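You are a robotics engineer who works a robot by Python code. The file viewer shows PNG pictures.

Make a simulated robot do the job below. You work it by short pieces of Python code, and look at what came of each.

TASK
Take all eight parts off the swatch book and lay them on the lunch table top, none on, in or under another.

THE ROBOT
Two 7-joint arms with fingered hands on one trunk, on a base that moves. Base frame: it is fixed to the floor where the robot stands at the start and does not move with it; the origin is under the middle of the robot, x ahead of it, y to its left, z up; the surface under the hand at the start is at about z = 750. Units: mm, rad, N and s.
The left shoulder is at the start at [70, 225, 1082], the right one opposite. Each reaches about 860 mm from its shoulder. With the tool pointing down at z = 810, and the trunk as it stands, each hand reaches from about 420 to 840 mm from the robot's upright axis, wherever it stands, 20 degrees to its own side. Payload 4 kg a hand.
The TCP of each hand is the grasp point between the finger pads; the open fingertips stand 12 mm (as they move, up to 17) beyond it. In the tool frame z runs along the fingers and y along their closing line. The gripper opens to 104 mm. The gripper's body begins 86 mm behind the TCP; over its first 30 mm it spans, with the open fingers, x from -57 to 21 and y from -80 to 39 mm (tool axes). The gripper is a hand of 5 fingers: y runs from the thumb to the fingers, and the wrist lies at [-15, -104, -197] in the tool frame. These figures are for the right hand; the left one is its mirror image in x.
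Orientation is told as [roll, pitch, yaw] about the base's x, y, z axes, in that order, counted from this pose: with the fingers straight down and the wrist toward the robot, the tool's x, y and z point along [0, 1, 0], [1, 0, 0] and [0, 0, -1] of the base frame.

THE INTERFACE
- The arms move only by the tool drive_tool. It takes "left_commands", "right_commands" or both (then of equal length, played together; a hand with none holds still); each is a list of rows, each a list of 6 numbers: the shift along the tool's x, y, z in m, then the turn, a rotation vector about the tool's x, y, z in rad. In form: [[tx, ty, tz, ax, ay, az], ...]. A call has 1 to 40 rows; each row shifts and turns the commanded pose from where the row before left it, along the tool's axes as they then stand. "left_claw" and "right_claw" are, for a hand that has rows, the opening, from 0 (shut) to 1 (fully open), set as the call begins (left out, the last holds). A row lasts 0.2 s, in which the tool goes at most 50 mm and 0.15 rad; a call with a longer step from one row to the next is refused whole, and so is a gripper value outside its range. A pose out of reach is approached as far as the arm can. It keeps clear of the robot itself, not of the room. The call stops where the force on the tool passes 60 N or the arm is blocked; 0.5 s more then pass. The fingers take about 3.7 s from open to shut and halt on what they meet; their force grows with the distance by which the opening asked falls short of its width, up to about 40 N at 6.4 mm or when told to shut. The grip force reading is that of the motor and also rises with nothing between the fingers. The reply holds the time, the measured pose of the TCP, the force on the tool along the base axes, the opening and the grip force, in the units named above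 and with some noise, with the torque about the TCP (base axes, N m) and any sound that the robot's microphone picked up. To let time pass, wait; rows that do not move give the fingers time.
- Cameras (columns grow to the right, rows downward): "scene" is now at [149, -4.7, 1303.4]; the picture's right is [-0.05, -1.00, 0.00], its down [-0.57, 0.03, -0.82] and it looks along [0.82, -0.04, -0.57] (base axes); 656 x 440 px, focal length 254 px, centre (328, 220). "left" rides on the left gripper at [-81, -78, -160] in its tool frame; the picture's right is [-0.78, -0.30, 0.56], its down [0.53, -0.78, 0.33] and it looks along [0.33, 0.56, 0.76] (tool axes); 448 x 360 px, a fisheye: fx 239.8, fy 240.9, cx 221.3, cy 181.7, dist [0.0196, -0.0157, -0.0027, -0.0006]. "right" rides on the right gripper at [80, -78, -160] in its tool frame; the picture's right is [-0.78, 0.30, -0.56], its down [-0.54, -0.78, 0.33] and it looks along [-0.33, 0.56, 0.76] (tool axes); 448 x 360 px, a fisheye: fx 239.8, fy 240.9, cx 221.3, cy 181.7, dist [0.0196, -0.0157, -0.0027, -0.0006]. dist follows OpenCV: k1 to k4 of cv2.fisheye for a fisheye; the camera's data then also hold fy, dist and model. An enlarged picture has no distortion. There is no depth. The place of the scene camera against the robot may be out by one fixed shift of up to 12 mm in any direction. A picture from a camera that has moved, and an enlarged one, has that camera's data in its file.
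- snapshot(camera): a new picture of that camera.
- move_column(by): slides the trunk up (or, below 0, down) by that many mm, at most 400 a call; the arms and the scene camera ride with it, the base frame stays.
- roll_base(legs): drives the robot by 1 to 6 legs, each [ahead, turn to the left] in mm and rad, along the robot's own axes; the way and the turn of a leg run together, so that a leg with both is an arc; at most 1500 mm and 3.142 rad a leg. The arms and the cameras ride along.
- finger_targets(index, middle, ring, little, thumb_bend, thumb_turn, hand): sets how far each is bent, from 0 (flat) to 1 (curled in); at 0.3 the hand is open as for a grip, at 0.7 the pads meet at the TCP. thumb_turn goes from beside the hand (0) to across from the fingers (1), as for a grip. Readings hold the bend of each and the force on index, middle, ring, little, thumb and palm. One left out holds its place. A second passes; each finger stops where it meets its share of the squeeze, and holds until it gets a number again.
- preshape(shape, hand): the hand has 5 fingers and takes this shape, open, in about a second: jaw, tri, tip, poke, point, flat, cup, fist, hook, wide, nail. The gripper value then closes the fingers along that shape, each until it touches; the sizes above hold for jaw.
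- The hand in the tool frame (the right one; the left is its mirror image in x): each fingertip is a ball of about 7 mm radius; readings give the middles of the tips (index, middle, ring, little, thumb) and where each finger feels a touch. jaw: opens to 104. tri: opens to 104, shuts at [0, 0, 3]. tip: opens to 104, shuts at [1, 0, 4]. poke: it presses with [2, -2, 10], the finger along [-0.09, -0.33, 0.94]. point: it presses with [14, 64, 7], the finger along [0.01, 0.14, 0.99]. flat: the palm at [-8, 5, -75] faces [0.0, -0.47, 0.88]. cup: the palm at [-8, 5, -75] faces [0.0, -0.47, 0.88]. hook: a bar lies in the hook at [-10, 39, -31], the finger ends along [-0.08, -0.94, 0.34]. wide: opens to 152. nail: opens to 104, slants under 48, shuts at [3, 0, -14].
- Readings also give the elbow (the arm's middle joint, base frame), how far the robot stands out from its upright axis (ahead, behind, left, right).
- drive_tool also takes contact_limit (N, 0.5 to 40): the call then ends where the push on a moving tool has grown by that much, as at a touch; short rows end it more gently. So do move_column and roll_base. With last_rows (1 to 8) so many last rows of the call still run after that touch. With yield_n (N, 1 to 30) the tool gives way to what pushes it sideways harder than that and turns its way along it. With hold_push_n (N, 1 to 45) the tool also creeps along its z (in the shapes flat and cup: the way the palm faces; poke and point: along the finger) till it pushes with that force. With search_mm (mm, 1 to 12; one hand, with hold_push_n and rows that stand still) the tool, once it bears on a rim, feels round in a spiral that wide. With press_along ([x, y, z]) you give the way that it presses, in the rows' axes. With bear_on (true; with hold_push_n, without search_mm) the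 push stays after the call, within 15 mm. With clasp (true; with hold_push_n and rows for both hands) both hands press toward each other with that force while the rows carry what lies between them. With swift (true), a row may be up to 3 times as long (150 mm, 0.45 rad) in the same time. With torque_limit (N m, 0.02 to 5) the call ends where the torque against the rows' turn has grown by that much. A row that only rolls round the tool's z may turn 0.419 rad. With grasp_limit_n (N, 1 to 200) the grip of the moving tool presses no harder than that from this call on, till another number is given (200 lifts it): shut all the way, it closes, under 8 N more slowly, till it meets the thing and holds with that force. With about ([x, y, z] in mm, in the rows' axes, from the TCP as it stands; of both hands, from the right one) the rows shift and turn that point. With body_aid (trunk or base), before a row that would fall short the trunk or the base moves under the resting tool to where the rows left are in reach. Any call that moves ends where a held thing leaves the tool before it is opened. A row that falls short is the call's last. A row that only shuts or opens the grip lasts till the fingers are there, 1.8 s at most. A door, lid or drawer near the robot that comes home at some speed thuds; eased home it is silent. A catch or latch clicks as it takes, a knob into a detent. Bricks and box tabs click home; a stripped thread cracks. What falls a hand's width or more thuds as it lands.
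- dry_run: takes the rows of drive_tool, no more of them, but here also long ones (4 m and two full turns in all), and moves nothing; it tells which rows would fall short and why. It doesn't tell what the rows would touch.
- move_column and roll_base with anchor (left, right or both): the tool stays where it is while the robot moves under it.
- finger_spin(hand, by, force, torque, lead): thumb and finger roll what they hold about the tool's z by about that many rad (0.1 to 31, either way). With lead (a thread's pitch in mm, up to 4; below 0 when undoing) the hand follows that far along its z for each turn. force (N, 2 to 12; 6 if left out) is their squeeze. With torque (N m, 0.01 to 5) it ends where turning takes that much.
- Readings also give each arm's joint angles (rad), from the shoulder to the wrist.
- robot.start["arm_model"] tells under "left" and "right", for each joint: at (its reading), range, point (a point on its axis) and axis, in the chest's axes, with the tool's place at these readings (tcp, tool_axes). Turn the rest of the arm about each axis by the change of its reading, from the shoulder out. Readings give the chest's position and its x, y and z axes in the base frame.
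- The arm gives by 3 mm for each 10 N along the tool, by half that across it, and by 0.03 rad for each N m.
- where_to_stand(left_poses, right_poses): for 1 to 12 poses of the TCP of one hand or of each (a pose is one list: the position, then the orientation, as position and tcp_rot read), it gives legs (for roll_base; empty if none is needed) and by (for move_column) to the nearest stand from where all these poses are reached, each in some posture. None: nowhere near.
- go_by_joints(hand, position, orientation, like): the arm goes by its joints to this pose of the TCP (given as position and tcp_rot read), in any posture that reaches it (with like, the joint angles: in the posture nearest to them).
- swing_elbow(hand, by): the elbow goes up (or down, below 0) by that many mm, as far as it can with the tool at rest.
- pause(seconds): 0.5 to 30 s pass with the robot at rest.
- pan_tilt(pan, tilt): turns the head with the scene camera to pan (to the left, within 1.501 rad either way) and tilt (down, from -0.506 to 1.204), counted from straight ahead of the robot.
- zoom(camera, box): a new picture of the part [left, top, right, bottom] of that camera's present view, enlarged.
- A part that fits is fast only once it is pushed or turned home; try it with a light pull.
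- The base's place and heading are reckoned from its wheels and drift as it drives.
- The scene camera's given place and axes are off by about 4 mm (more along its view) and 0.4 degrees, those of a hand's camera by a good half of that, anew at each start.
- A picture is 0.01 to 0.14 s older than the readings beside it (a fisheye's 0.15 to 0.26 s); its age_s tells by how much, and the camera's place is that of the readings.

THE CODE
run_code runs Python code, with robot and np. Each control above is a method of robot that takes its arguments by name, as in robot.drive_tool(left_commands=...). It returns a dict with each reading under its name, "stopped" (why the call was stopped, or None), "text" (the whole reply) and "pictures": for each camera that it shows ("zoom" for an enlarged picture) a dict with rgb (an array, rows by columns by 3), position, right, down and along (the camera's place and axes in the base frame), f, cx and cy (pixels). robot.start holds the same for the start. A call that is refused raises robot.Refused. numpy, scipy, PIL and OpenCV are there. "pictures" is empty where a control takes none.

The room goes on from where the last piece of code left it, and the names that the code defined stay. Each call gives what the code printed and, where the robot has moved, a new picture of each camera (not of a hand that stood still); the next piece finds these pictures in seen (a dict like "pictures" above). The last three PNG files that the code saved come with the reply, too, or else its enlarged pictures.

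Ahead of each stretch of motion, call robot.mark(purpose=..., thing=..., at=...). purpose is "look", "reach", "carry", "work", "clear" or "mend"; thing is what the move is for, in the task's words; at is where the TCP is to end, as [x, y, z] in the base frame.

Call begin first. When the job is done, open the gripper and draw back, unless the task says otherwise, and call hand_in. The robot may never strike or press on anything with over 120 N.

Request:
begin()

```text
The code runs in /workdir/runs/start0.
time_s: 0.0
left_position: [577.7, 196.5, 1009.0]
left_tcp_rot: [-0.001, -0.001, -0.001]
left_ft_force: [0.0, -0.3, 0.4]
left_wrist_torque: [0.01, 0.0, -0.02]
left_grip_width: 103.8
left_finger_force: 0.1
left_shape: jaw
left_bend: [0.3, 0.3, 0.3, 0.3, 0.3, 0.97]
left_finger forces: [0.0, 0.0, 0.1, 0.0, 0.1, 0.0]
left_fingertips: [[-6.0, 58.7, 3.2], [10.9, 59.1, 3.6], [28.3, 60.1, 0.1], [42.7, 56.7, -19.3], [0.2, -59.2, 2.3]]
left_joint angles: [1.112, 0.454, -0.464, 1.829, 0.656, -2.011, 0.586]
left_elbow: [345.4, 362.5, 964.6]
right_position: [532.4, -300.6, 1034.7]
right_tcp_rot: [0.0, 0.0, 0.001]
right_ft_force: [0.2, -0.3, 0.6]
right_wrist_torque: [0.0, 0.04, 0.01]
right_grip_width: 103.7
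right_finger_force: 0.1
right_shape: jaw
right_bend: [0.3, 0.3, 0.3, 0.3, 0.3, 0.97]
right_finger forces: [0.0, 0.0, 0.0, 0.0, 0.0, 0.0]
right_fingertips: [[6.1, 58.3, 3.2], [-10.9, 59.3, 3.6], [-28.0, 59.0, -0.1], [-42.7, 57.3, -19.5], [0.5, -58.7, 2.2]]
right_joint angles: [1.314, 1.012, -0.735, 1.93, -1.969, 1.731, -2.449]
right_elbow: [254.4, -497.6, 1049.2]
trunk travel left (down, up): [-577.0, 363.0]
robot x, y, heading: [1.1, -0.7, -0.002]
stands out: [654.0, 270.0, 437.0, 578.0]
chest position: [0.5, 0.3, 1082.0]
chest axes: [[1.0, 0.0, -0.0002], [0.0, 1.0, 0.0001], [0.0002, -0.0001, 1.0]]
head pan, tilt: [-0.047, 0.613]
at 0 s; pictures: scene, right, left
```

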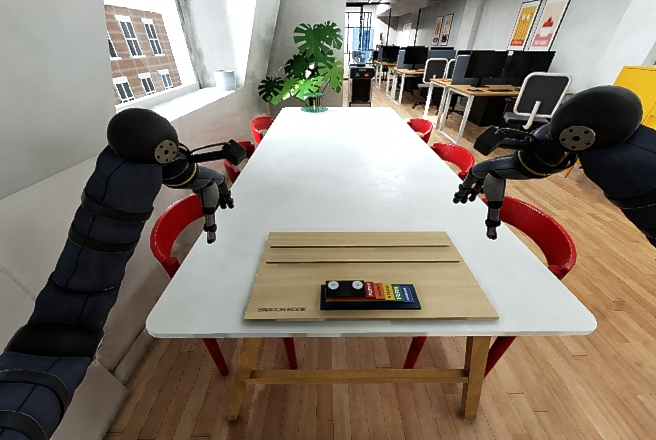

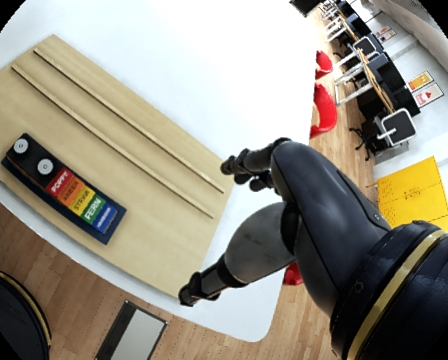

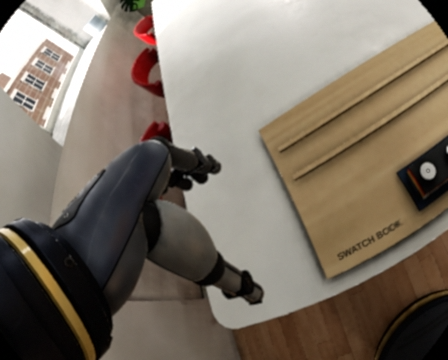

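```python
from PIL import Image
print(robot.start.keys())
z=robot.zoom(camera="scene",box=[310,260,430,330]); p=z['pictures']['zoom']; print({k:v for k,v in p.items() if k!='rgb'}, p['rgb'].shape)
z2=robot.zoom(camera="right",box=[0,120,140,250]); p2=z2['pictures']['zoom']; print({k:v for k,v in p2.items() if k!='rgb'}, p2['rgb'].shape)
z3=robot.zoom(camera="scene",box=[230,200,510,350]); p3=z3['pictures']['zoom']
print(z['text'])
```

```text
dict_keys(['stopped', 'text', 'time_s', 'left_position', 'left_tcp_rot', 'left_ft_force', 'left_wrist_torque', 'left_grip_width', 'left_finger_force', 'left_shape', 'left_bend', 'left_finger forces', 'left_fingertips', 'left_joint angles', 'left_elbow', 'right_position', 'right_tcp_rot', 'right_ft_force', 'right_wrist_torque', 'right_grip_width', 'right_finger_force', 'right_shape', 'right_bend', 'right_finger forces', 'right_fingertips', 'right_joint angles', 'right_elbow', 'trunk travel left (down, up)', 'robot x, y, heading', 'stands out', 'chest position', 'chest axes', 'head pan, tilt', 'pictures', 'arm_model'])
{'position': array([ 149. ,   -4.7, 1303.4]), 'right': array([-0.047 , -0.9989,  0.    ]), 'down': array([-0.5739,  0.027 , -0.8185]), 'along': array([ 0.8176, -0.0384, -0.5745]), 'f': 1387.3, 'cx': 98.4, 'cy': -190.0, 'age_s': 0.043} (440, 656, 3)
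{'position': array([ 453.2, -218.6, 1195.2]), 'right': array([ 0.2961, -0.776 ,  0.557 ]), 'down': array([-0.7763, -0.5352, -0.3329]), 'along': array([ 0.5564, -0.3339, -0.7608]), 'f': 437.7, 'cx': 601.9, 'cy': 214.2, 'age_s': 0.174} (448, 448, 3)
5.47 times; it has an f, cx and cy of its own
at 0 s; pictures: 002_zoom.png, 003_zoom.png, 004_zoom.png
```

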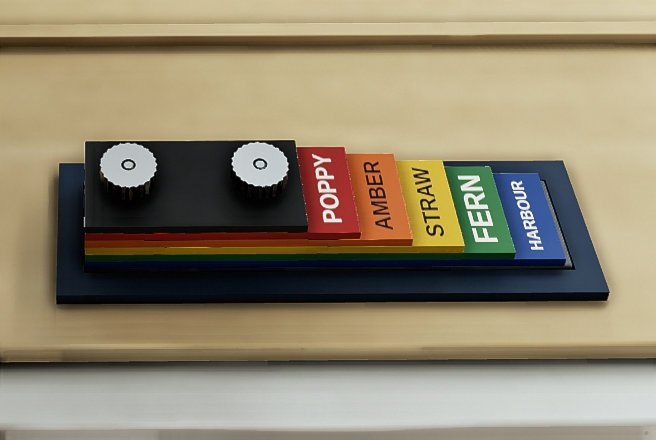

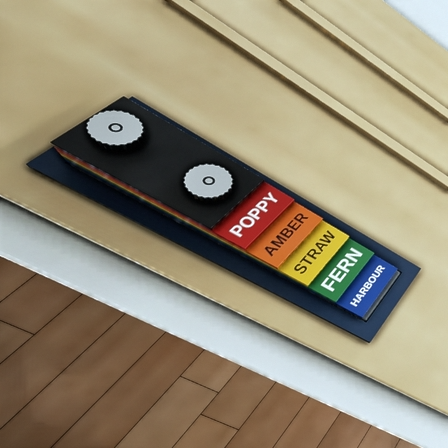

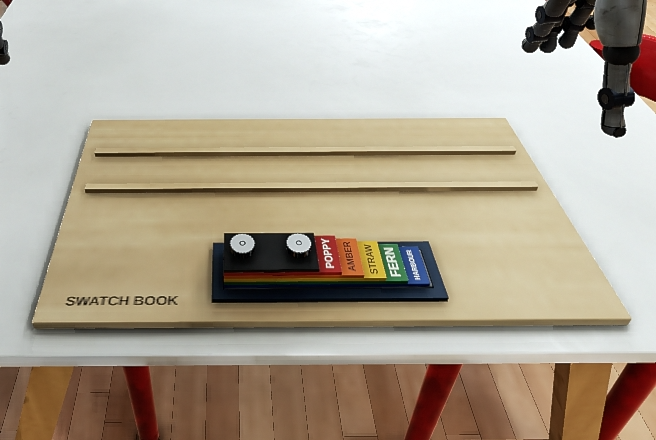

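```python
import cv2
def Z(cam,box):
    return robot.zoom(camera=cam,box=box)['pictures']['zoom']
zl=Z("left",[360,110,448,220])
zr=Z("right",[0,130,70,200])
zs=Z("scene",[315,270,375,310])
for q in (zl,zr,zs): print({k:v for k,v in q.items() if k!='rgb'}, q['rgb'].shape)
print(robot.start['arm_model'])
for c in ('scene','left','right'): print({k:v for k,v in robot.start['pictures'][c].items() if k!='rgb'})
```

```text
{'position': array([ 498.9,  118.5, 1170. ]), 'right': array([-0.2976, -0.7763, -0.5558]), 'down': array([-0.7766,  0.5355, -0.332 ]), 'along': array([ 0.5553,  0.3327, -0.7622]), 'f': 557.5, 'cx': -362.8, 'cy': 285.8, 'age_s': 0.236} (448, 448, 3)
{'position': array([ 453.2, -218.6, 1195.2]), 'right': array([ 0.2961, -0.776 ,  0.557 ]), 'down': array([-0.7763, -0.5352, -0.3329]), 'along': array([ 0.5564, -0.3339, -0.7608]), 'f': 721.9, 'cx': 972.8, 'cy': 297.9, 'age_s': 0.174} (448, 448, 3)
{'position': array([ 149. ,   -4.7, 1303.4]), 'right': array([-0.047 , -0.9989,  0.    ]), 'down': array([-0.5739,  0.027 , -0.8185]), 'along': array([ 0.8176, -0.0384, -0.5745]), 'f': 2774.7, 'cx': 142.1, 'cy': -545.3, 'age_s': 0.043} (440, 656, 3)
{'left': {'at': [1.11247, 0.45413, -0.46391, 1.82998, 0.65537, -2.0101, 0.58678], 'range': [[-1.15192, 2.96706], [-0.40143, 2.56563], [-2.56563, 2.56563], [0.03491, 2.51327], [-2.86234, 2.86234], [-2.00713, 2.00713], [-3.00197, 3.00197]], 'point': [[69.8, 155.1, 0.1], [69.8, 225.1, 0.1], [149.6, 268.5, -39.3], [347.2, 361.8, -116.8], [400.0, 318.5, -42.1], [473.0, 212.9, 125.1], [506.1, 212.9, 81.1]], 'axis': [[0.0, -1.0, 0.0001], [0.4423, 0.0001, 0.8969], [-0.8059, -0.4387, 0.3975], [0.1539, -0.8037, -0.5748], [-0.3461, 0.5011, -0.7932], [-0.442, -0.8328, -0.3332], [-0.6018, -0.0002, 0.7986]], 'slides': [False, False, False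, False, False, False, False], 'tcp': [577.4, 197.9, -72.2], 'tool_axes': [[-0.0002, 1.0, 0.0], [1.0, 0.0002, 0.0], [0.0, 0.0, -1.0]]}, 'right': {'at': [1.31458, 1.01281, -0.73409, 1.93103, -1.9696, 1.73119, -2.44887], 'range': [[-1.15192, 2.96706], [-0.40143, 2.56563], [-2.56563, 2.56563], [0.03491, 2.51327], [-2.86234, 2.86234], [-2.00713, 2.00713], [-3.00197, 3.00197]], 'point': [[69.8, -154.9, 0.1], [69.8, -224.9, 0.1], [120.5, -308.9, -13.2], [253.6, -497.8, -32.6], [318.9, -448.6, 26.9], [426.4, -315.6, 150.2], [459.5, -315.5, 106.2]], 'axis': [[0.0, -1.0, 0.0001], [-0.2532, -0.0001, -0.9674], [0.5122, -0.8483, -0.134], [-0.4397, -0.3931, 0.8076], [0.5099, 0.631, 0.5847], [-0.5106, 0.769, -0.3846], [0.602, 0.0004, -0.7985]], 'slides': [False, False, False, False, False, False, False], 'tcp': [530.9, -300.5, -47.1], 'tool_axes': [[-0.0008, 1.0, -0.0001], [1.0, 0.0008, 0.0002], [0.0002, -0.0001, -1.0]]}}
{'position': array([ 149. ,   -4.7, 1303.4]), 'right': array([-0.047 , -0.9989,  0.    ]), 'down': array([-0.5739,  0.027 , -0.8185]), 'along': array([ 0.8176, -0.0384, -0.5745]), 'f': 253.8, 'cx': 328.0, 'cy': 220.0, 'age_s': 0.043}
{'position': array([ 498.9,  118.5, 1170. ]), 'right': array([-0.2976, -0.7763, -0.5558]), 'down': array([-0.7766,  0.5355, -0.332 ]), 'along': array([ 0.5553,  0.3327, -0.7622]), 'f': 239.8, 'cx': 221.3, 'cy': 181.7, 'fy': 240.9, 'dist': array([ 0.0196, -0.0157, -0.0027, -0.0006]), 'model': 'fisheye', 'age_s': 0.236}
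{'position': array([ 453.2, -218.6, 1195.2]), 'right': array([ 0.2961, -0.776 ,  0.557 ]), 'down': array([-0.7763, -0.5352, -0.3329]), 'along': array([ 0.5564, -0.3339, -0.7608]), 'f': 239.8, 'cx': 221.3, 'cy': 181.7, 'fy': 240.9, 'dist': array([ 0.0196, -0.0157, -0.0027, -0.0006]), 'model': 'fisheye', 'age_s': 0.174}
at 0 s; pictures: 005_zoom.png, 006_zoom.png, 007_zoom.png
```

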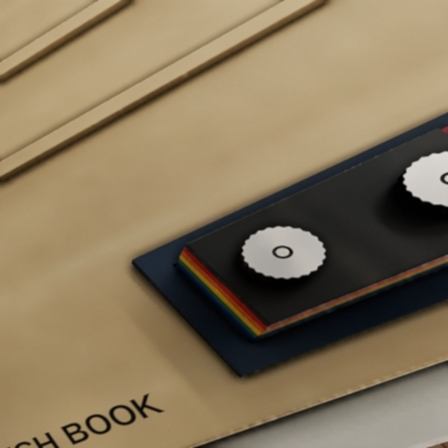

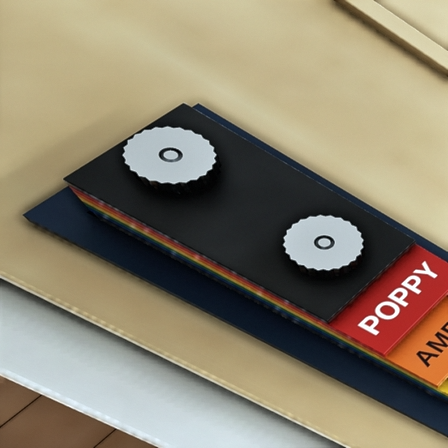

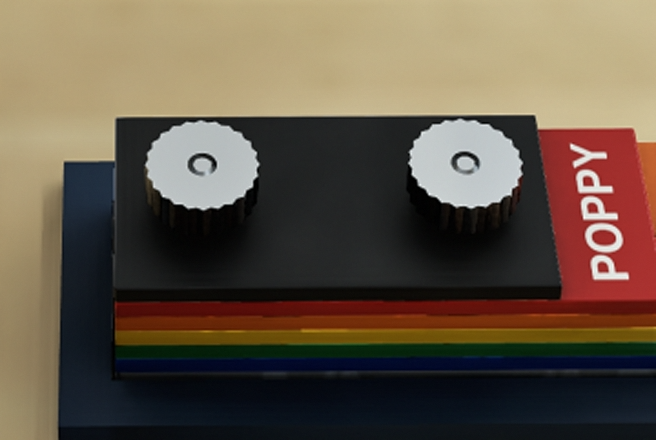

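```python
def ray(p,u,v):
    if p.get('model')=='fisheye':
        K=np.array([[p['f'],0,p['cx']],[0,p['fy'],p['cy']],[0,0,1.]])
        xy=cv2.fisheye.undistortPoints(np.array([[[u,v]]],float),K,np.array(p['dist'],float))[0,0]
    else: xy=((u-p['cx'])/p['f'],(v-p['cy'])/p['f'])
    d=p['along']+xy[0]*p['right']+xy[1]*p['down']
    return np.array(p['position'],float),d/np.linalg.norm(d)
def tri(*obs):
    A=np.zeros((3,3));b=np.zeros(3);rs=[ray(*o) for o in obs]
    for o,d in rs:
        M=np.eye(3)-np.outer(d,d);A+=M;b+=M@o
    X=np.linalg.solve(A,b)
    return X.round(1),[round(float(np.linalg.norm(np.cross(X-o,d))),1) for o,d in rs]
def onz(p,u,v,z):
    o,d=ray(p,u,v);return (o+d*(z-o[2])/d[2]).round(1)
def proj(p,X):
    d=np.array(X,float)-p['position'];c=np.array([d@p['right'],d@p['down'],d@p['along']])
    if p.get('model')=='fisheye':
        K=np.array([[p['f'],0,p['cx']],[0,p['fy'],p['cy']],[0,0,1.]])
        return cv2.fisheye.distortPoints(np.array([[[c[0]/c[2],c[1]/c[2]]]]),K,np.array(p['dist'],float))[0,0]
    return np.array([p['cx']+p['f']*c[0]/c[2],p['cy']+p['f']*c[1]/c[2]])
print('nutL',tri((zl,283,252),(zr,170.5,155),(zs,202,163)), tri((zl,283,252),(zr,170.5,155)))
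print('nutR',tri((zl,450,178),(zr,324,242),(zs,465.5,162)),tri((zr,324,242),(zs,465.5,162)))
print('cover NL',tri((zl,267,326),(zr,64,178),(zs,114,289)))
print('cover FL',tri((zl,188,244),(zr,184,103),(zs,117,118)))
print('cover NR',tri((zr,330,320),(zs,561,286)))
print('cover FR',tri((zr,415,239),(zs,535,115)))
print('base NL',tri((zl,241,373),(zr,22,214),(zs,58,428)))
print('base FL',tri((zl,132,260),(zr,196,104),(zs,64,162)))
print('base NR',tri((p2,369,344),(p,609,292)))
print('base FR',tri((p2,420,265),(p,563,160)))
S=robot.start['pictures']
print('board NL',tri((p3,32,322),(S['left'],328,278)))
print('board FL',tri((p3,92,120),(S['left'],259,130),(S['right'],53,34)))
print('board NR',tri((p3,631,319)) if 0 else onz(p3,631,319,762),onz(p3,505,118,762))
print('table', [onz(S['scene'],u,v,750) for u,v in [(160,336),(585,333),(146,322),(597,320),(282,108),(392,107)]])
```

```text
nutL (array([564.2, -35.9, 816.4]), [1.6, 1.2, 2.0]) (array([564.2, -34.9, 814.8]), [0.7, 0.7])
nutR (array([562. , -94.8, 816.2]), [1.6, 1.4, 2.0]) (array([559.4, -95.9, 820.7]), [0.0, 0.0])
cover NL (array([541.2, -14.8, 803. ]), [2.0, 0.9, 2.4])
cover FL (array([589.3, -17.8, 804.3]), [1.4, 1.0, 1.9])
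cover NR (array([ 535.5, -114.3,  807.2]), [0.0, 0.0])
cover FR (array([ 582.8, -116.1,  808.8]), [0.2, 0.2])
base NL (array([529. ,  -1.8, 773. ]), [1.8, 1.6, 2.1])
base FL (array([602.8,  -5. , 773.7]), [1.8, 1.5, 2.2])
base NR (array([ 514.1, -246.6,  781. ]), [0.7, 0.7])
base FR (array([ 590.7, -249.3,  779.6]), [1.4, 1.4])
board NL (array([517.5, 180. , 764.3]), [1.1, 1.1])
board FL (array([847.4, 164.9, 767.2]), [0.4, 1.7, 1.9])
board NR [ 493.9 -432.8  762. ] [ 830.6 -447.2  762. ]
table [array([491.1, 365.8, 750. ]), array([ 452.2, -616.4,  750. ]), array([529.2, 417.2, 750. ]), array([ 483.2, -675. ,  750. ]), array([2949.4,  334.5,  750. ]), array([2944.7, -801.1,  750. ])]
at 0 s; pictures: none, as the robot has not moved
```

```python
from scipy.spatial.transform import Rotation as Rot
R0=np.array([[0,1,0],[1,0,0],[0,0,-1.]]).T
def Rt(rpy): return Rot.from_euler('xyz',rpy).as_matrix()@R0
def tipsW(st,h):
    return np.array(st[h+'_position'])+np.array(st[h+'_fingertips'])@Rt(st[h+'_tcp_rot']).T
def draw(p,pts=(),circ=(),lines=(),name='o.png',sc=2):
    im=cv2.resize(np.ascontiguousarray(p['rgb']),None,fx=sc,fy=sc,interpolation=cv2.INTER_CUBIC)
    P=lambda X:tuple(int(round(((a+0.5)*sc-0.5)*16)) for a in proj(p,X))
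    for X in pts: cv2.circle(im,P(X),32,(255,0,255),-1,cv2.LINE_AA,4)
    for X,r in circ:
        d=X-p['position'];d/=np.linalg.norm(d);a=np.cross(d,[0.3,0.2,1]);a/=np.linalg.norm(a);b=np.cross(d,a)
        q=[P(X+r*(a*np.cos(t)+b*np.sin(t))) for t in np.linspace(0,6.283,40)]
        cv2.polylines(im,[np.array(q,np.int32)],True,(0,255,0),1,cv2.LINE_AA,4)
    for L in lines:
        cv2.polylines(im,[np.array([P(X) for X in L],np.int32)],False,(255,0,255),1,cv2.LINE_AA,4)
    Image.fromarray(im).save(name)
st=robot.start
a=Z('right',[160,130,290,320]); draw(a,circ=[(X,7) for X in tipsW(st,'right')],name='a.png')
b=Z('left',[160,130,290,320]); draw(b,circ=[(X,7) for X in tipsW(st,'left')],name='b.png')
c=Z('scene',[430,170,540,250]); draw(c,circ=[(X,7) for X in tipsW(st,'right')],name='c.png')
```

```text
at 0 s; pictures: a.png, b.png, c.png
```

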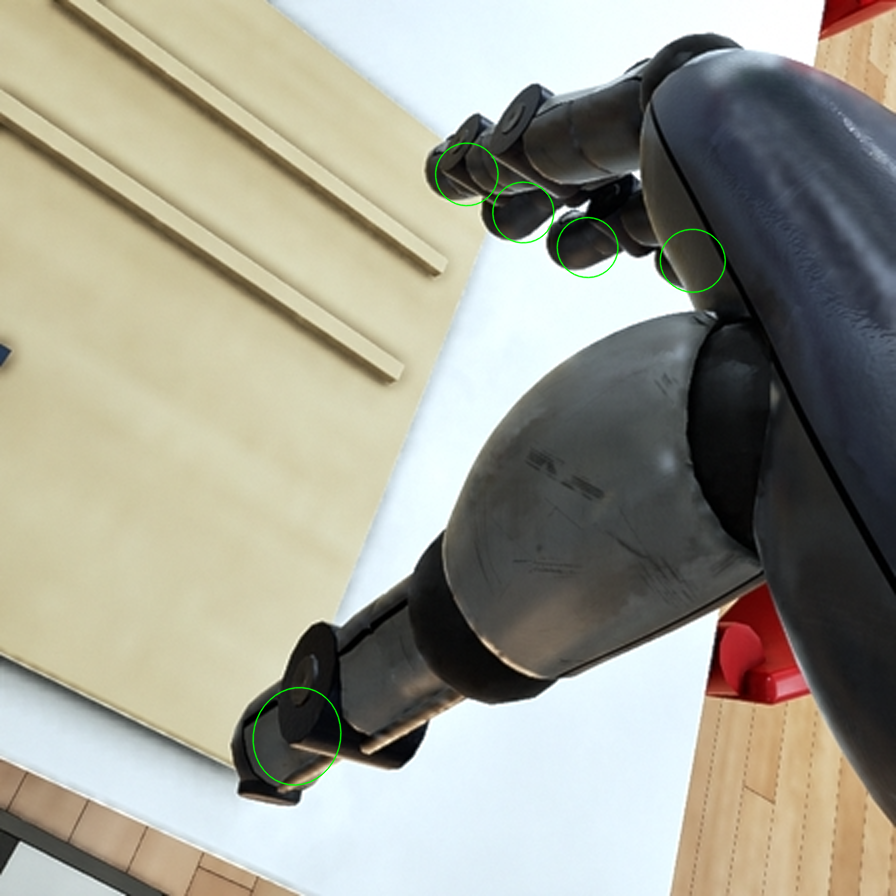

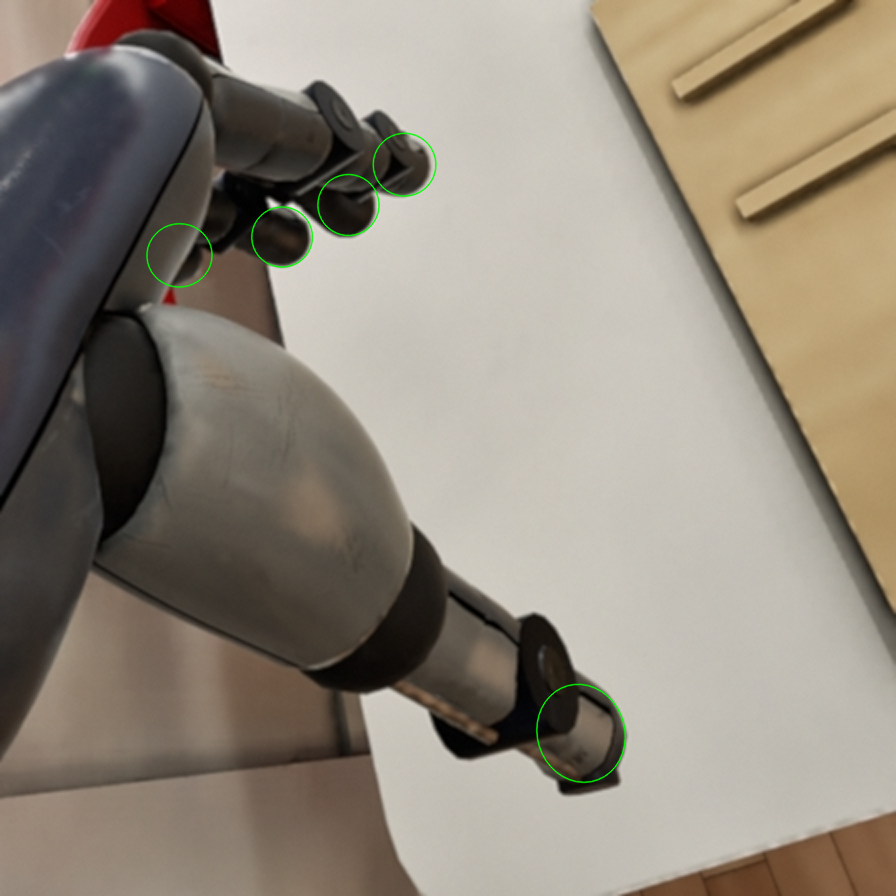

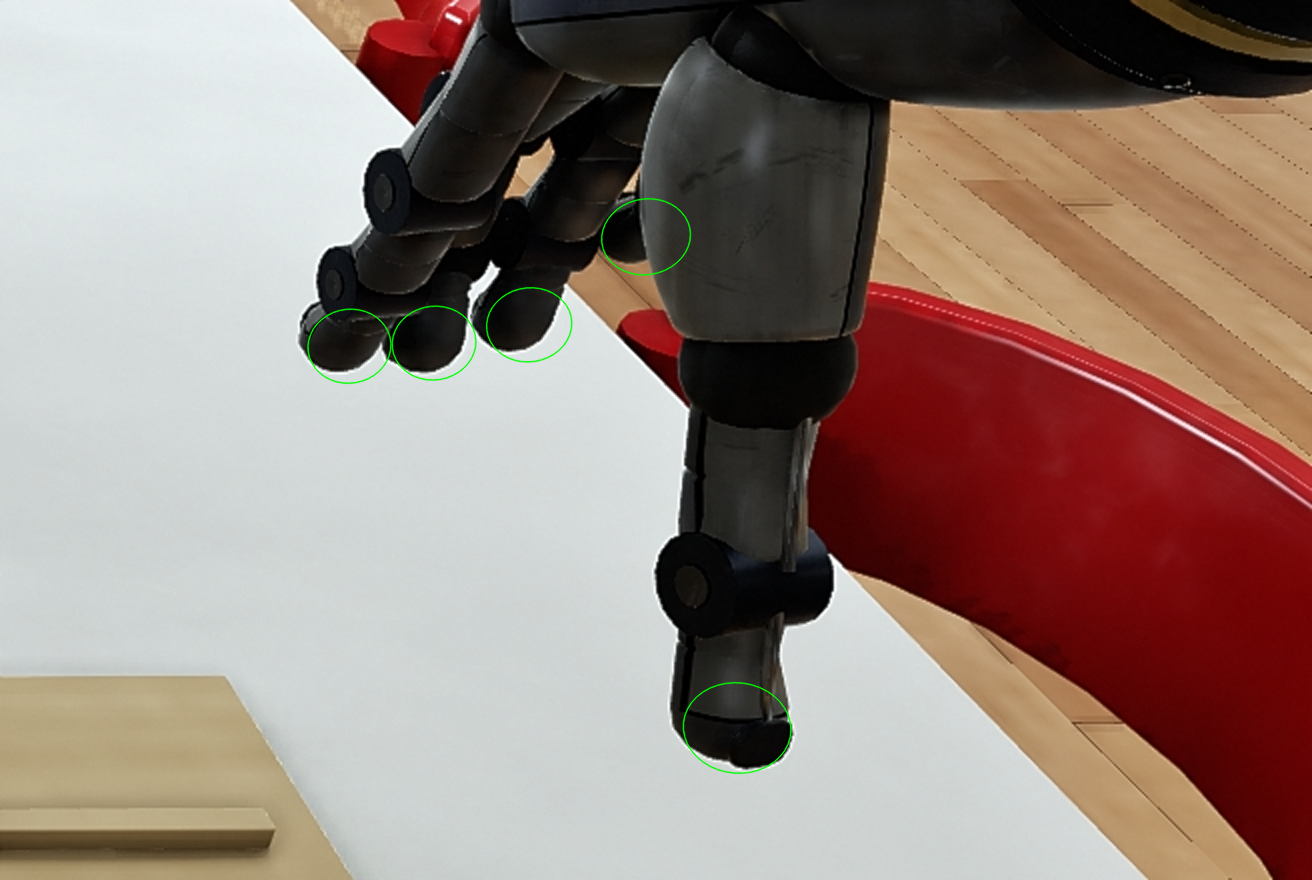

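```python
d=Z('scene',[170,175,280,255]); draw(d,circ=[(X,7) for X in tipsW(st,'left')],name='d.png')
e=Z('scene',[362,272,422,312]); draw(e,name='e.png')
f=Z('right',[45,160,135,250]); draw(f,name='f.png')
```

```text
at 0 s; pictures: d.png, e.png, f.png
```

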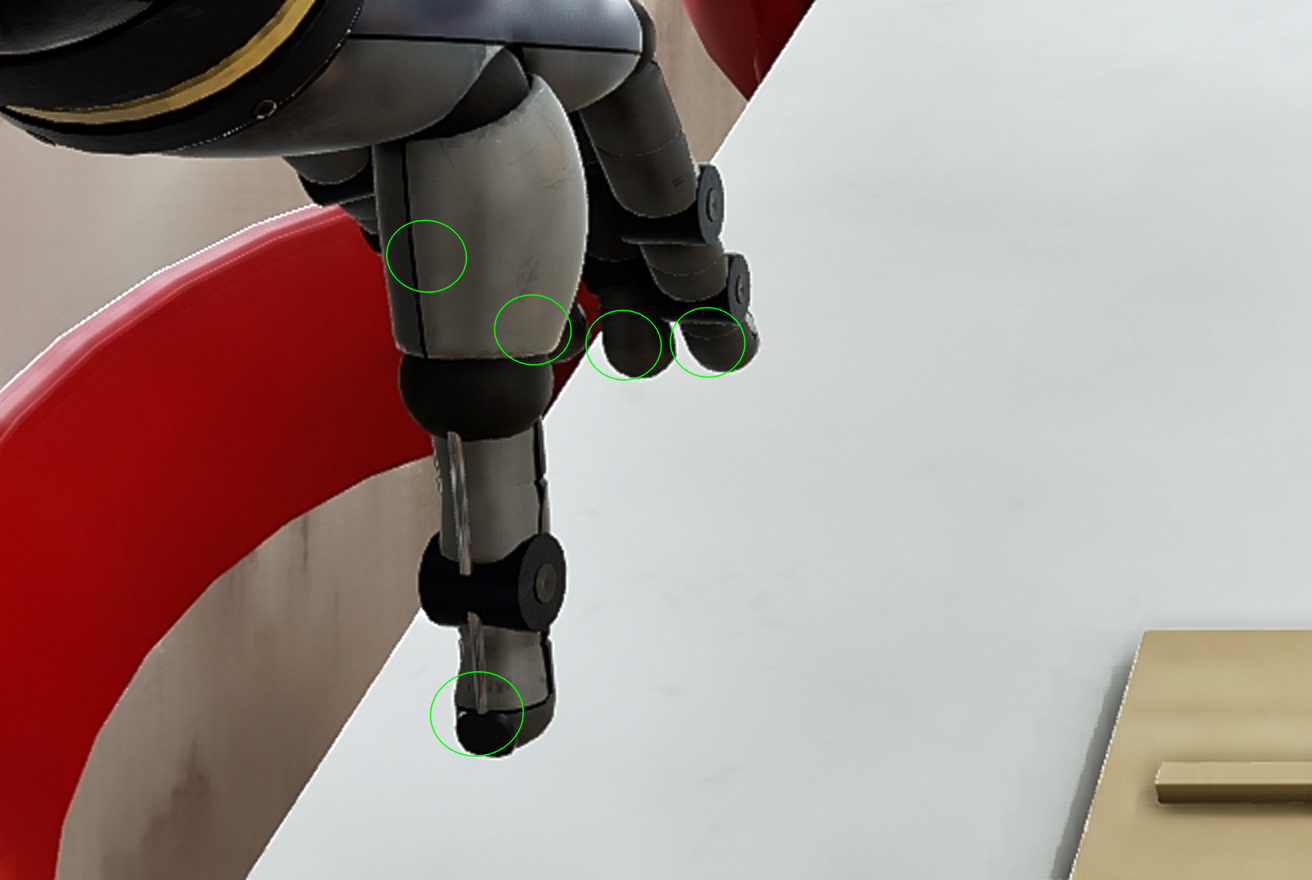

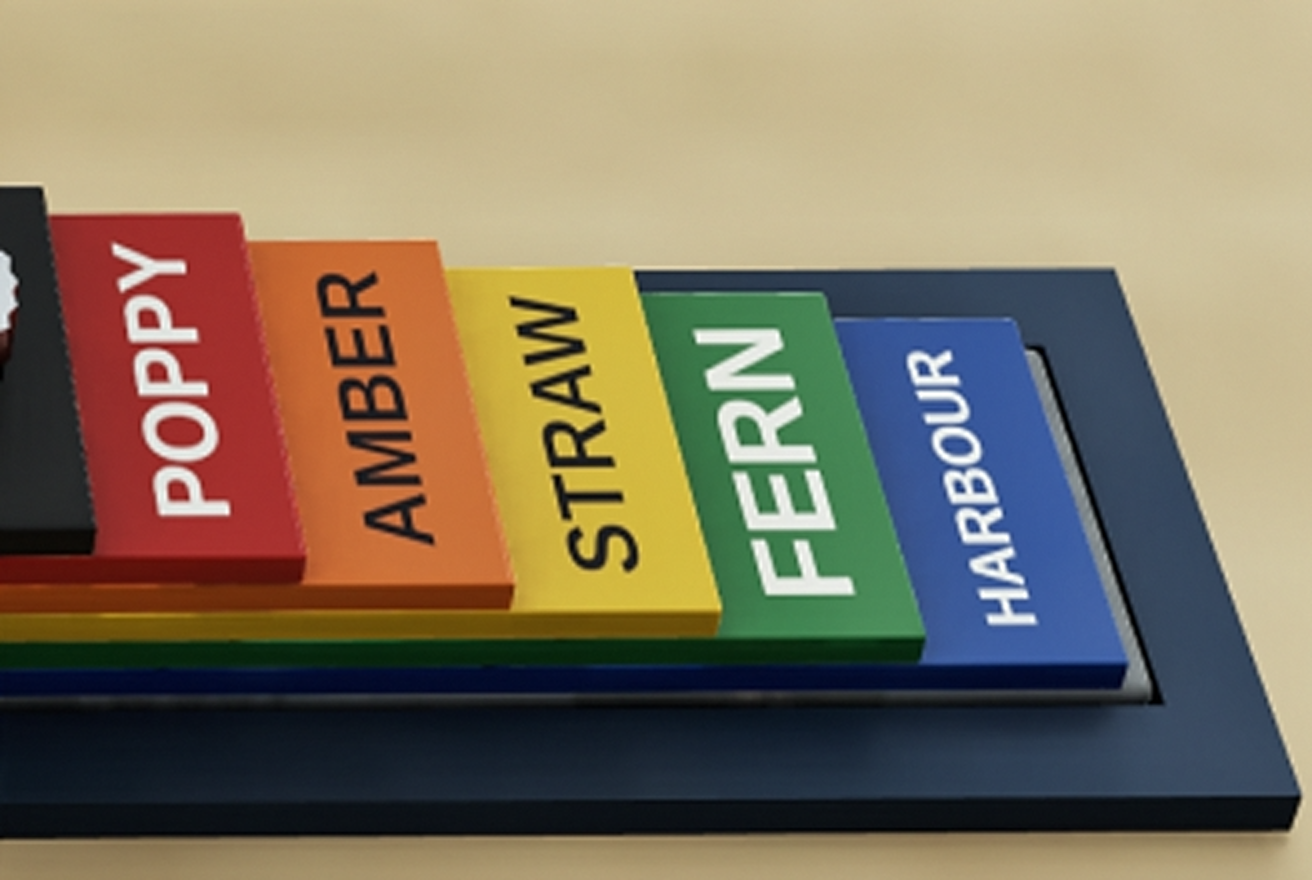

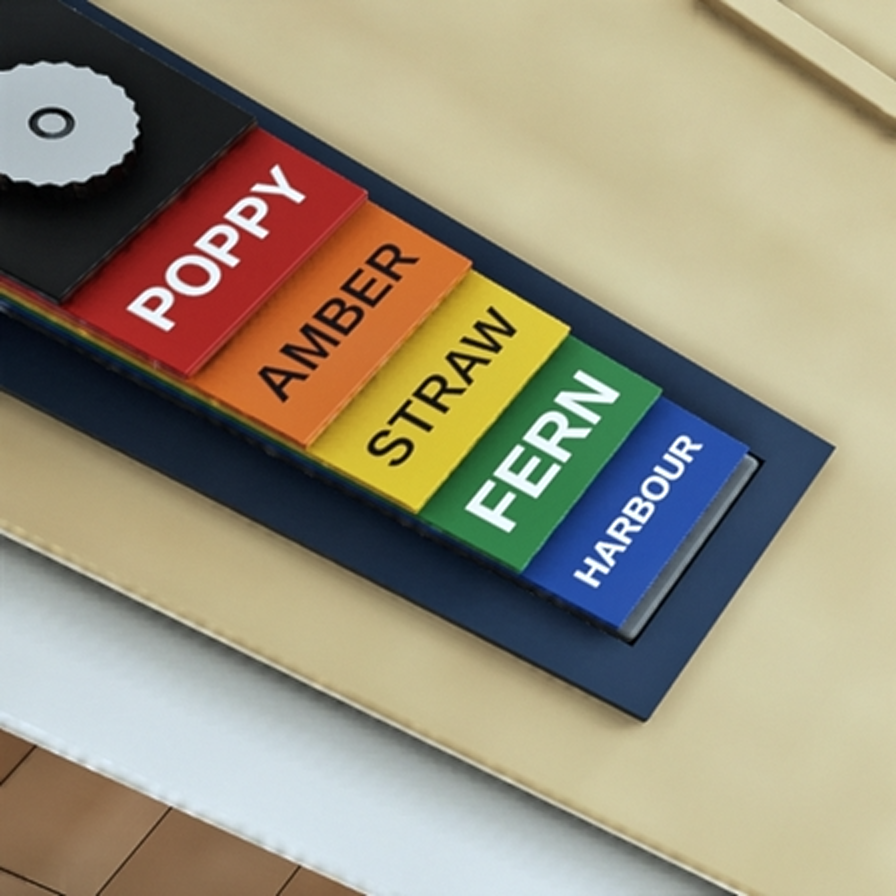

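```python
from scipy.optimize import least_squares
names=dict(x0=564,y0=-35,psi=-0.045,D=60,a=19,e0=80,step=24,W=48,zc=804,t=4,zn=816,b0=32,b1=215,Wb=76,zb=774,zbo=766,
           bu0=-210,bu1=400,bv0=-57,bv1=272)
keys=list(names)
def BW(m,u,v,z):
    c,s=np.cos(m['psi']),np.sin(m['psi'])
    return np.array([m['x0']+v*c+u*s,m['y0']+v*s-u*c,z])
def feat(m,n):
    if n[0]=='nut': return BW(m,n[1]*m['D'],0,m['zn'])
    if n[0]=='pl':
        k=n[1];u=-m['a'] if n[2][1]=='L' else m['e0']+k*m['step'];v=m['W']/2*(1 if n[2][0]=='F' else -1)
        return BW(m,u,v,m['zc']-k*m['t'])
    if n[0]=='base':
        return BW(m,-m['b0'] if n[1][1]=='L' else m['b1'],m['Wb']/2*(1 if n[1][0]=='F' else -1),m['zb'])
    if n[0]=='board':
        return BW(m,m['bu0'] if n[1][1]=='L' else m['bu1'],m['bv1'] if n[1][0]=='F' else m['bv0'],m['zbo'])
    if n[0]=='X': return n[1]
def corr(p,c):
    q=dict(p);A=np.array([p['right'],p['down'],p['along']]).T
    q['position']=p['position']+A@c[:3];A2=A@Rot.from_rotvec(c[3:]).as_matrix()
    q['right'],q['down'],q['along']=A2.T;return q
h2=lambda u,v:((u+.5)/2-.5,(v+.5)/2-.5)
OB=[] # cam,pic,feature,uv,sigma_mm
def add(cam,p,n,uv,s=0.4): OB.append((cam,p,n,np.array(uv,float),s))
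add('left',zl,('nut',0),(283,252));add('right',zr,('nut',0),(170.5,155));add('scene',zs,('nut',0),(202,163))
add('right',zr,('nut',1),(324,242));add('scene',zs,('nut',1),(465.5,162))
for n,A,B,C in [(('pl',0,'NL'),(267,326),(64,178),(114,289)),(('pl',0,'FL'),(188,244),(184,103),(117,118)),(('base','NL'),(241,373),(22,214),(58,428)),(('base','FL'),(132,260),(196,104),(64,162))]:
    add('left',zl,n,A,.7);add('right',zr,n,B,.6);add('scene',zs,n,C)
for k,(F_,N_) in enumerate([((42,187),(95,528)),((240,213),(306,555)),((437,240),(514,583)),((632,267),(721,610)),((825,293),(925,637)),((1016,319),(1128,662))]):
    add('scene',e,('pl',k,'FR'),h2(*F_));add('scene',e,('pl',k,'NR'),h2(*N_))
for k,(F_,N_) in enumerate([((257,119),(60,298)),((367,191),(187,372)),((471,261),(304,443)),((570,326),(415,510)),((662,389),(520,570)),((750,449),(618,628))]):
    add('right',f,('pl',k,'FR'),h2(*F_));add('right',f,('pl',k,'NR'),h2(*N_))
add('scene',e,('base','FR'),h2(1115,268));add('scene',e,('base','NR'),h2(1301,795))
add('right',f,('base','FR'),h2(835,447));add('right',f,('base','NR'),h2(646,720))
add('scene',p3,('board','NL'),(32,322),1.5);add('scene',p3,('board','FL'),(92,120),1.5);add('scene',p3,('board','NR'),(631,319),1.5);add('scene',p3,('board','FR'),(505,118),1.5)
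add('left',S['left'],('board','NL'),(328,278),2);add('left',S['left'],('board','FL'),(259,130),2);add('right',S['right'],('board','FL'),(53,34),2.5)
TR,TL=tipsW(st,'right'),tipsW(st,'left')
for i in (0,1,2):
    add('right',a,('X',TR[i]),proj(a,TR[i])+np.array([-4.8,-1.8]),1.0)
    add('left',b,('X',TL[i]),proj(b,TL[i])+np.array([-1,0]),1.0)
    add('scene',c,('X',TR[i]),proj(c,TR[i])+np.array([-5,-5]),1.0)
    add('scene',d,('X',TL[i]),proj(d,TL[i])+np.array([7.5,-1.5]),1.0)
EXTRA=[]
cams=['scene','left','right']
def fit():
    global M,CC
    def res(x):
        m=dict(zip(keys,x));cc={c_:x[len(keys)+6*i:len(keys)+6*i+6] for i,c_ in enumerate(cams)};r=[]
        for cam,p,n,uv,s in OB:
            q=corr(p,cc[cam]);X=feat(m,n);o,dd=ray(q,*uv);r+=list(np.cross(X-o,dd)/s)
        for c_ in cams:
            sp,sr=(6,0.007) if c_=='scene' else (2,0.004)
            r+=list(cc[c_][:3]/sp)+list(cc[c_][3:]/sr)
        for fn in EXTRA: r.append(fn(m))
        return np.array(r)
    s=least_squares(res,np.r_[list(names.values()),np.zeros(18)],x_scale='jac')
    sd=np.sqrt(np.diag(np.linalg.inv(s.jac.T@s.jac)))
    M=dict(zip(keys,s.x));CC={c_:s.x[len(keys)+6*i:len(keys)+6*i+6] for i,c_ in enumerate(cams)}
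    print({k:(round(float(M[k]),3),round(float(sd[i]),2)) for i,k in enumerate(keys)});print({k:v.round(4) for k,v in CC.items()});print('rms',np.sqrt(np.mean(s.fun**2)))
fit()
sc=corr(S['scene'],CC['scene'])
print('table', [onz(sc,u,v,750) for u,v in [(160,336),(585,333),(146,322),(597,320),(282,108),(392,107)]])
print([feat(M,('board',n)).round() for n in ('NL','FL','NR','FR')])
```

```text
{'x0': (565.026, 1.29), 'y0': (-36.414, 0.57), 'psi': (-0.044, 0.0), 'D': (59.492, 0.44), 'a': (19.798, 0.34), 'e0': (79.143, 0.41), 'step': (23.901, 0.1), 'W': (49.369, 0.24), 'zc': (800.275, 1.82), 't': (4.882, 0.1), 'zn': (812.701, 1.8), 'b0': (32.894, 0.36), 'b1': (215.59, 0.85), 'Wb': (75.504, 0.42), 'zb': (769.305, 1.98), 'zbo': (762.24, 3.4), 'bu0': (-215.93, 1.51), 'bu1': (397.794, 2.74), 'bv0': (-58.695, 1.71), 'bv1': (277.558, 3.25)}
{'scene': array([-1.4454e+00,  8.4520e-01, -4.7641e+00, -1.1000e-03,  8.0000e-04,
        3.3000e-03]), 'left': array([ 2.411e-01, -5.285e-01, -5.552e-01, -2.800e-03,  4.000e-04,
       -6.000e-04]), 'right': array([ 1.7765e+00,  9.5420e-01,  8.4270e-01,  3.0000e-04,  1.3000e-03,
       -0.0000e+00])}
rms 0.3493458052294941
table [array([488.8, 369.6, 750. ]), array([ 446. , -614.6,  750. ]), array([527.2, 421.2, 750. ]), array([ 476.7, -673.1,  750. ]), array([2945.8,  330.4,  750. ]), array([2924.9, -801.5,  750. ])]
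[array([516., 182., 762.]), array([852., 167., 762.]), array([ 489., -431.,  762.]), array([ 825., -446.,  762.])]
at 0 s; pictures: none, as the robot has not moved
```

```python
ST=dict(robot.start)
def upd(r):
    ST.update({k:v for k,v in r.items() if k!='pictures'});return r
def pose(h): return np.array(ST[h+'_position'],float),Rt(ST[h+'_tcp_rot'])
def rows_from(P,Rs):
    return [list(Rs[i].T@(P[i+1]-P[i])/1000)+list(Rot.from_matrix(Rs[i].T@Rs[i+1]).as_rotvec()) for i in range(len(P)-1)]
def dry(h,pts):
    p0,r0=pose(h);P=[p0]+[np.array(q[:3],float) for q in pts];Rs=[r0]+[Rt([0,0,q[3]]) for q in pts]
    return robot.dry_run(**{h+'_commands':rows_from(P,Rs)})['text']
psi=-0.044
print(dry('right',[(562,-96,860,psi),(562,-96,812,psi),(562,-96,860,psi),(560,-125,780,psi),(560,-125,850,psi)]))
for q in [(505,-555),(585,-558),(665,-550),(740,-490),(670,-640)]:
    print(q,dry('right',[(560,-125,850,psi),(q[0],q[1],830,psi),(q[0],q[1],760,psi)]))
print(dry('left',[(565,-36,860,psi),(565,-36,812,psi),(562,-96,860,psi),(560,-105,785,psi),(560,-105,850,psi)]))
for q in [(545,290),(625,290),(705,260),(705,360),(785,250)]:
    print(q,dry('left',[(560,-70,850,psi),(q[0],q[1],830,psi),(q[0],q[1],760,psi)]))
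```

```text
every row is in reach
right fingertips at the last pose, as now bent (base frame): [[617.0, -122.0, 847.0], [617.0, -139.0, 846.0], [616.0, -156.0, 850.0], [614.0, -170.0, 869.0], [500.0, -122.0, 848.0]]
(505, -555) every row is in reach
right fingertips at the last pose, as now bent (base frame): [[562.0, -552.0, 757.0], [562.0, -569.0, 756.0], [561.0, -586.0, 760.0], [559.0, -600.0, 779.0], [445.0, -552.0, 758.0]]
(585, -558) right hand would fall short: row 2, 3 (row 2: joint 7 at its end (1 is at the shoulder); short by 14.0 mm and 0.017 rad; another posture of the arm reaches the last pose; with body_aid the robot looks for a place from which the rows are in reach)
right fingertips at the last pose, as now bent (base frame): [[642.0, -555.0, 757.0], [642.0, -572.0, 756.0], [641.0, -589.0, 760.0], [639.0, -603.0, 779.0], [525.0, -555.0, 758.0]]
(665, -550) right hand would fall short: row 2, 3 (row 2: joint 7 at its end (1 is at the shoulder); short by 53.0 mm and 0.0 rad; another posture of the arm reaches the last pose; with body_aid the robot looks for a place from which the rows are in reach)
right fingertips at the last pose, as now bent (base frame): [[722.0, -547.0, 757.0], [722.0, -564.0, 756.0], [721.0, -581.0, 760.0], [719.0, -595.0, 779.0], [605.0, -547.0, 758.0]]
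(740, -490) right hand would fall short: row 2, 3 (row 2: joint 7 at its end (1 is at the shoulder); short by 44.0 mm and 0.0 rad; another posture of the arm reaches the last pose; with body_aid the robot looks for a place from which the rows are in reach)
right fingertips at the last pose, as now bent (base frame): [[797.0, -487.0, 757.0], [797.0, -504.0, 756.0], [796.0, -521.0, 760.0], [794.0, -535.0, 779.0], [680.0, -487.0, 758.0]]
(670, -640) right hand would fall short: row 2, 3 (row 2: joint 7 at its end (1 is at the shoulder); short by 139.0 mm and 0.0 rad; no clear posture reaches the last pose from here; it does with the base 100.0 mm ahead and 0.0 to the left; it does with the tool turned by [-0.384, -0.349, 0.0] rad about the base axes; with body_aid the robot looks for a place from which the rows are in reach)
right fingertips at the last pose, as now bent (base frame): [[727.0, -637.0, 757.0], [727.0, -654.0, 756.0], [726.0, -671.0, 760.0], [724.0, -686.0, 779.0], [610.0, -637.0, 758.0]]
every row is in reach
left fingertips at the last pose, as now bent (base frame): [[618.0, -112.0, 848.0], [619.0, -95.0, 847.0], [621.0, -78.0, 851.0], [619.0, -63.0, 870.0], [501.0, -101.0, 849.0]]
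(545, 290) every row is in reach
left fingertips at the last pose, as now bent (base frame): [[602.0, 283.0, 758.0], [604.0, 300.0, 757.0], [606.0, 317.0, 761.0], [603.0, 332.0, 780.0], [486.0, 294.0, 759.0]]
(625, 290) every row is in reach
left fingertips at the last pose, as now bent (base frame): [[682.0, 283.0, 758.0], [684.0, 300.0, 757.0], [686.0, 317.0, 761.0], [683.0, 332.0, 780.0], [566.0, 294.0, 759.0]]
(705, 260) every row is in reach
left fingertips at the last pose, as now bent (base frame): [[762.0, 253.0, 758.0], [764.0, 270.0, 757.0], [766.0, 287.0, 761.0], [763.0, 302.0, 780.0], [646.0, 264.0, 759.0]]
(705, 360) every row is in reach
left fingertips at the last pose, as now bent (base frame): [[762.0, 353.0, 758.0], [764.0, 370.0, 757.0], [765.0, 387.0, 761.0], [763.0, 402.0, 780.0], [645.0, 364.0, 759.0]]
(785, 250) every row is in reach
left fingertips at the last pose, as now bent (base frame): [[842.0, 243.0, 758.0], [844.0, 260.0, 757.0], [846.0, 277.0, 761.0], [843.0, 292.0, 780.0], [726.0, 254.0, 759.0]]
at 0 s; pictures: scene
```

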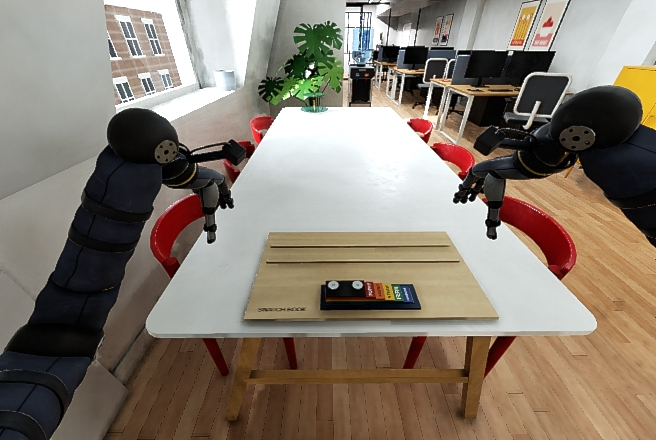

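```python
for yaw in (-0.3,-0.6,-0.9,-1.3,-1.61):
  for q in [(540,-545),(640,-555),(720,-490),(590,-500),(585,-590)]:
    print(yaw,q,dry('right',[(560,-125,850,psi),(q[0],q[1],830,yaw),(q[0],q[1],760,yaw)]).split('\n')[0][:150])
# table outline
t1=Z('scene',[440,200,620,350]);t2=Z('scene',[130,200,310,350])
```

```text
-0.3 (540, -545) every row is in reach
-0.3 (640, -555) every row is in reach
-0.3 (720, -490) every row is in reach
-0.3 (590, -500) every row is in reach
-0.3 (585, -590) every row is in reach
-0.6 (540, -545) every row is in reach
-0.6 (640, -555) every row is in reach
-0.6 (720, -490) every row is in reach
-0.6 (590, -500) every row is in reach
-0.6 (585, -590) every row is in reach
-0.9 (540, -545) every row is in reach
-0.9 (640, -555) every row is in reach
-0.9 (720, -490) every row is in reach
-0.9 (590, -500) every row is in reach
-0.9 (585, -590) every row is in reach
-1.3 (540, -545) every row is in reach
-1.3 (640, -555) every row is in reach
-1.3 (720, -490) every row is in reach
-1.3 (590, -500) every row is in reach
-1.3 (585, -590) every row is in reach
-1.61 (540, -545) every row is in reach
-1.61 (640, -555) every row is in reach
-1.61 (720, -490) right hand would fall short: row 2, 3 (row 2: the arm is stretched; short by 21.0 mm and 0.07 rad; no clear posture reaches the last pose from here; i
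-1.61 (590, -500) every row is in reach
-1.61 (585, -590) every row is in reach
at 0 s; pictures: scene, 052_zoom.png, 053_zoom.png
```

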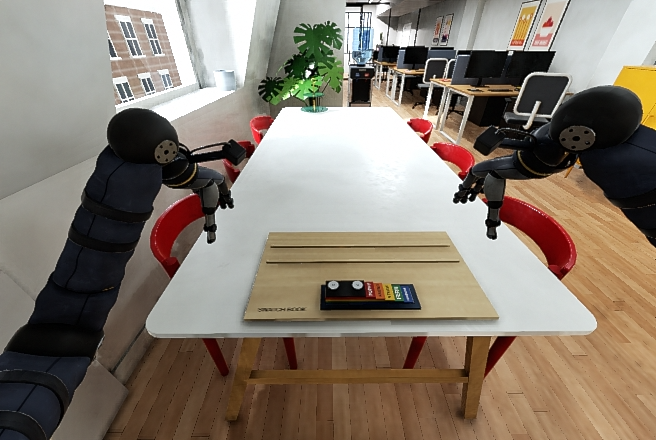

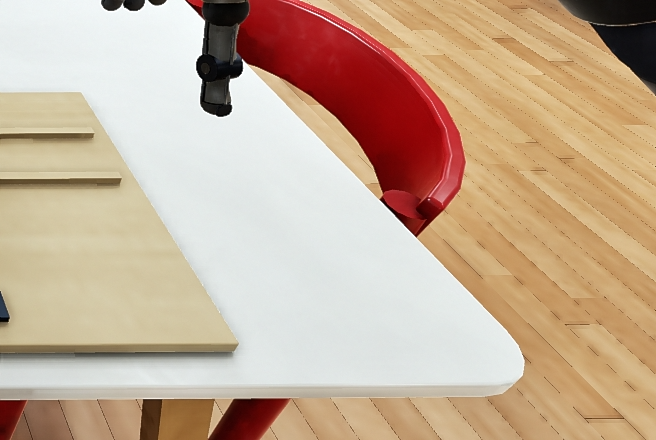

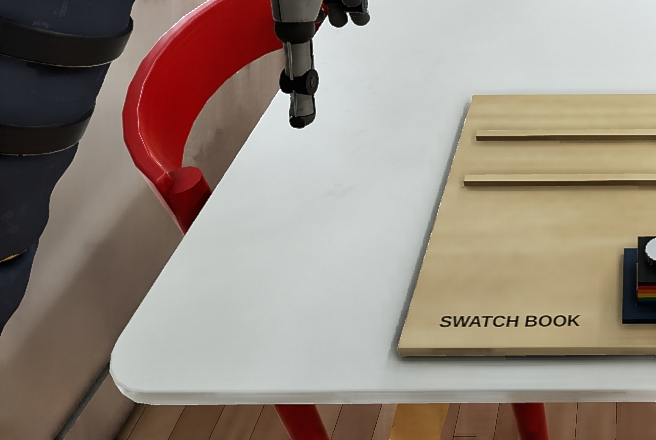

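```python
from scipy.spatial.transform import Slerp
def plan(h,wps,rpy=None,vmax=42,acc=10,rad=50,slow0=None,slow1=None,turn=(0,0),start=None):
    p0,r0=start if start is not None else pose(h)
    W=[p0]+[np.array(w,float) for w in wps];pts=[W[0]]
    rads=rad if isinstance(rad,(list,tuple)) else [rad]*len(W)
    for i in range(1,len(W)-1):
        a_,b_=W[i-1]-W[i],W[i+1]-W[i];la,lb=np.linalg.norm(a_),np.linalg.norm(b_)
        ra,rb=rads[i-1] if isinstance(rads[i-1],tuple) else (rads[i-1],)*2
        A=W[i]+a_/la*min(ra,la*(1 if i==1 else .5));B=W[i]+b_/lb*min(rb,lb*(1 if i==len(W)-2 else .5))
        pts+=[(1-t)**2*A+2*t*(1-t)*W[i]+t*t*B for t in np.linspace(0,1,30)]
    pts=np.array(pts+[W[-1]]);s=np.r_[0,np.cumsum(np.linalg.norm(np.diff(pts,axis=0),axis=1)+1e-9)];L=s[-1]
    r1=r0 if rpy is None else Rt(rpy);ang=np.linalg.norm(Rot.from_matrix(r0.T@r1).as_rotvec())
    g=np.linspace(0,L,600);ds=g[1];v=np.full(600,float(vmax))
    fr=lambda q:(lambda x:x*x*(3-2*x))(np.clip((q-turn[0])/(L-turn[0]-turn[1]),0,1))
    v=np.minimum(v,0.135/(np.gradient(fr(g),g)*ang+1e-9))
    if slow0: v[g<=slow0[0]]=np.minimum(v[g<=slow0[0]],slow0[1])
    if slow1: v[g>=L-slow1[0]]=np.minimum(v[g>=L-slow1[0]],slow1[1])
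    v[0]=v[-1]=0
    for i in range(1,600): v[i]=min(v[i],np.sqrt(v[i-1]**2+2*acc*ds))
    for i in range(598,-1,-1): v[i]=min(v[i],np.sqrt(v[i+1]**2+2*acc*ds))
    T=np.r_[0,np.cumsum(2*ds/(v[1:]+v[:-1]))];n=int(np.ceil(T[-1]));q=np.interp(np.linspace(0,T[-1],n+1),T,g)
    P=[np.array([np.interp(x,s,pts[:,k]) for k in range(3)]) for x in q]
    sl=Slerp([0,1],Rot.from_matrix([r0,r1]));Rs=[sl(float(fr(x))).as_matrix() for x in q]
    return rows_from(P,Rs)
def show(r,h):
    print('stopped',r['stopped'],'t',r['time_s'])
    for l in r['text'].split('\n'):
        if l.startswith(('left_' if h=='right' else 'right_','trunk','robot x','stands','chest axes','head','time_s',h+'_elbow',h+'_shape')): continue
        print('  ',l)
def drive(h,rows,claw=None,quiet=False,**kw):
    k={h+'_commands':[list(map(float,x)) for x in rows]}
    if claw is not None: k[h+'_claw']=float(claw)
    r=upd(robot.drive_tool(**k,**kw))
    if not quiet: show(r,h)
    return r
nR=feat(M,('nut',1));print(nR)
tgt=[nR[0],nR[1],nR[2]+35]
rows=plan('right',[(nR[0],nR[1],900),tgt],[0,0,psi],rad=90);print(len(rows))
robot.mark(purpose="reach",thing="right thumb nut of the swatch book",at=[float(nR[0]),float(nR[1]),float(nR[2]+3)])
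show(upd(robot.preshape(shape='tip',hand='right')),'right')
r=drive('right',rows,claw=42/104)
```

```text
[562.38258585 -95.8474219  812.70125993]
12
stopped None t 0.9
   right_position: [532.3, -300.6, 1034.7]
   right_tcp_rot: [0.0, 0.0, 0.001]
   right_ft_force: [0.6, -0.5, 0.3]
   right_wrist_torque: [-0.03, 0.02, -0.01]
   right_grip_width: 103.1
   right_finger_force: 0.1
   right_bend: [0.31, 0.9, 0.92, 0.92, 0.3, 0.97]
   right_finger forces: [0.0, 0.1, 0.1, 0.1, 0.1, 0.0]
   right_fingertips: [[0.8, 58.9, 3.0], [-8.9, -3.8, -41.9], [-24.2, -8.2, -50.0], [-36.2, -8.7, -54.7], [0.5, -58.7, 2.2]]
   right_joint angles: [1.314, 1.012, -0.735, 1.932, -1.97, 1.731, -2.449]
   chest position: [0.5, 0.3, 1082.0]
stopped None t 3.6
   right_position: [560.0, -96.1, 848.6]
   right_tcp_rot: [0.0, -0.001, -0.042]
   right_ft_force: [0.7, -0.5, -0.1]
   right_wrist_torque: [0.0, 0.03, 0.01]
   right_grip_width: 40.7
   right_finger_force: 0.0
   right_bend: [0.53, 0.93, 0.95, 0.96, 0.54, 1.0]
   right_finger forces: [0.0, 0.1, 0.0, 0.1, 0.1, 0.0]
   right_fingertips: [[0.3, 27.6, 3.7], [-9.6, -4.3, -47.8], [-24.5, -7.0, -56.2], [-36.0, -7.8, -62.0], [0.3, -29.2, 2.9]]
   right_joint angles: [1.112, 0.543, -1.126, 1.899, -2.505, 1.63, -1.99]
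   right joints allow a turn about the tool's z of: [5.236, -0.873]
   chest position: [0.4, -0.1, 1081.9]
at 4 s; pictures: scene, right
```

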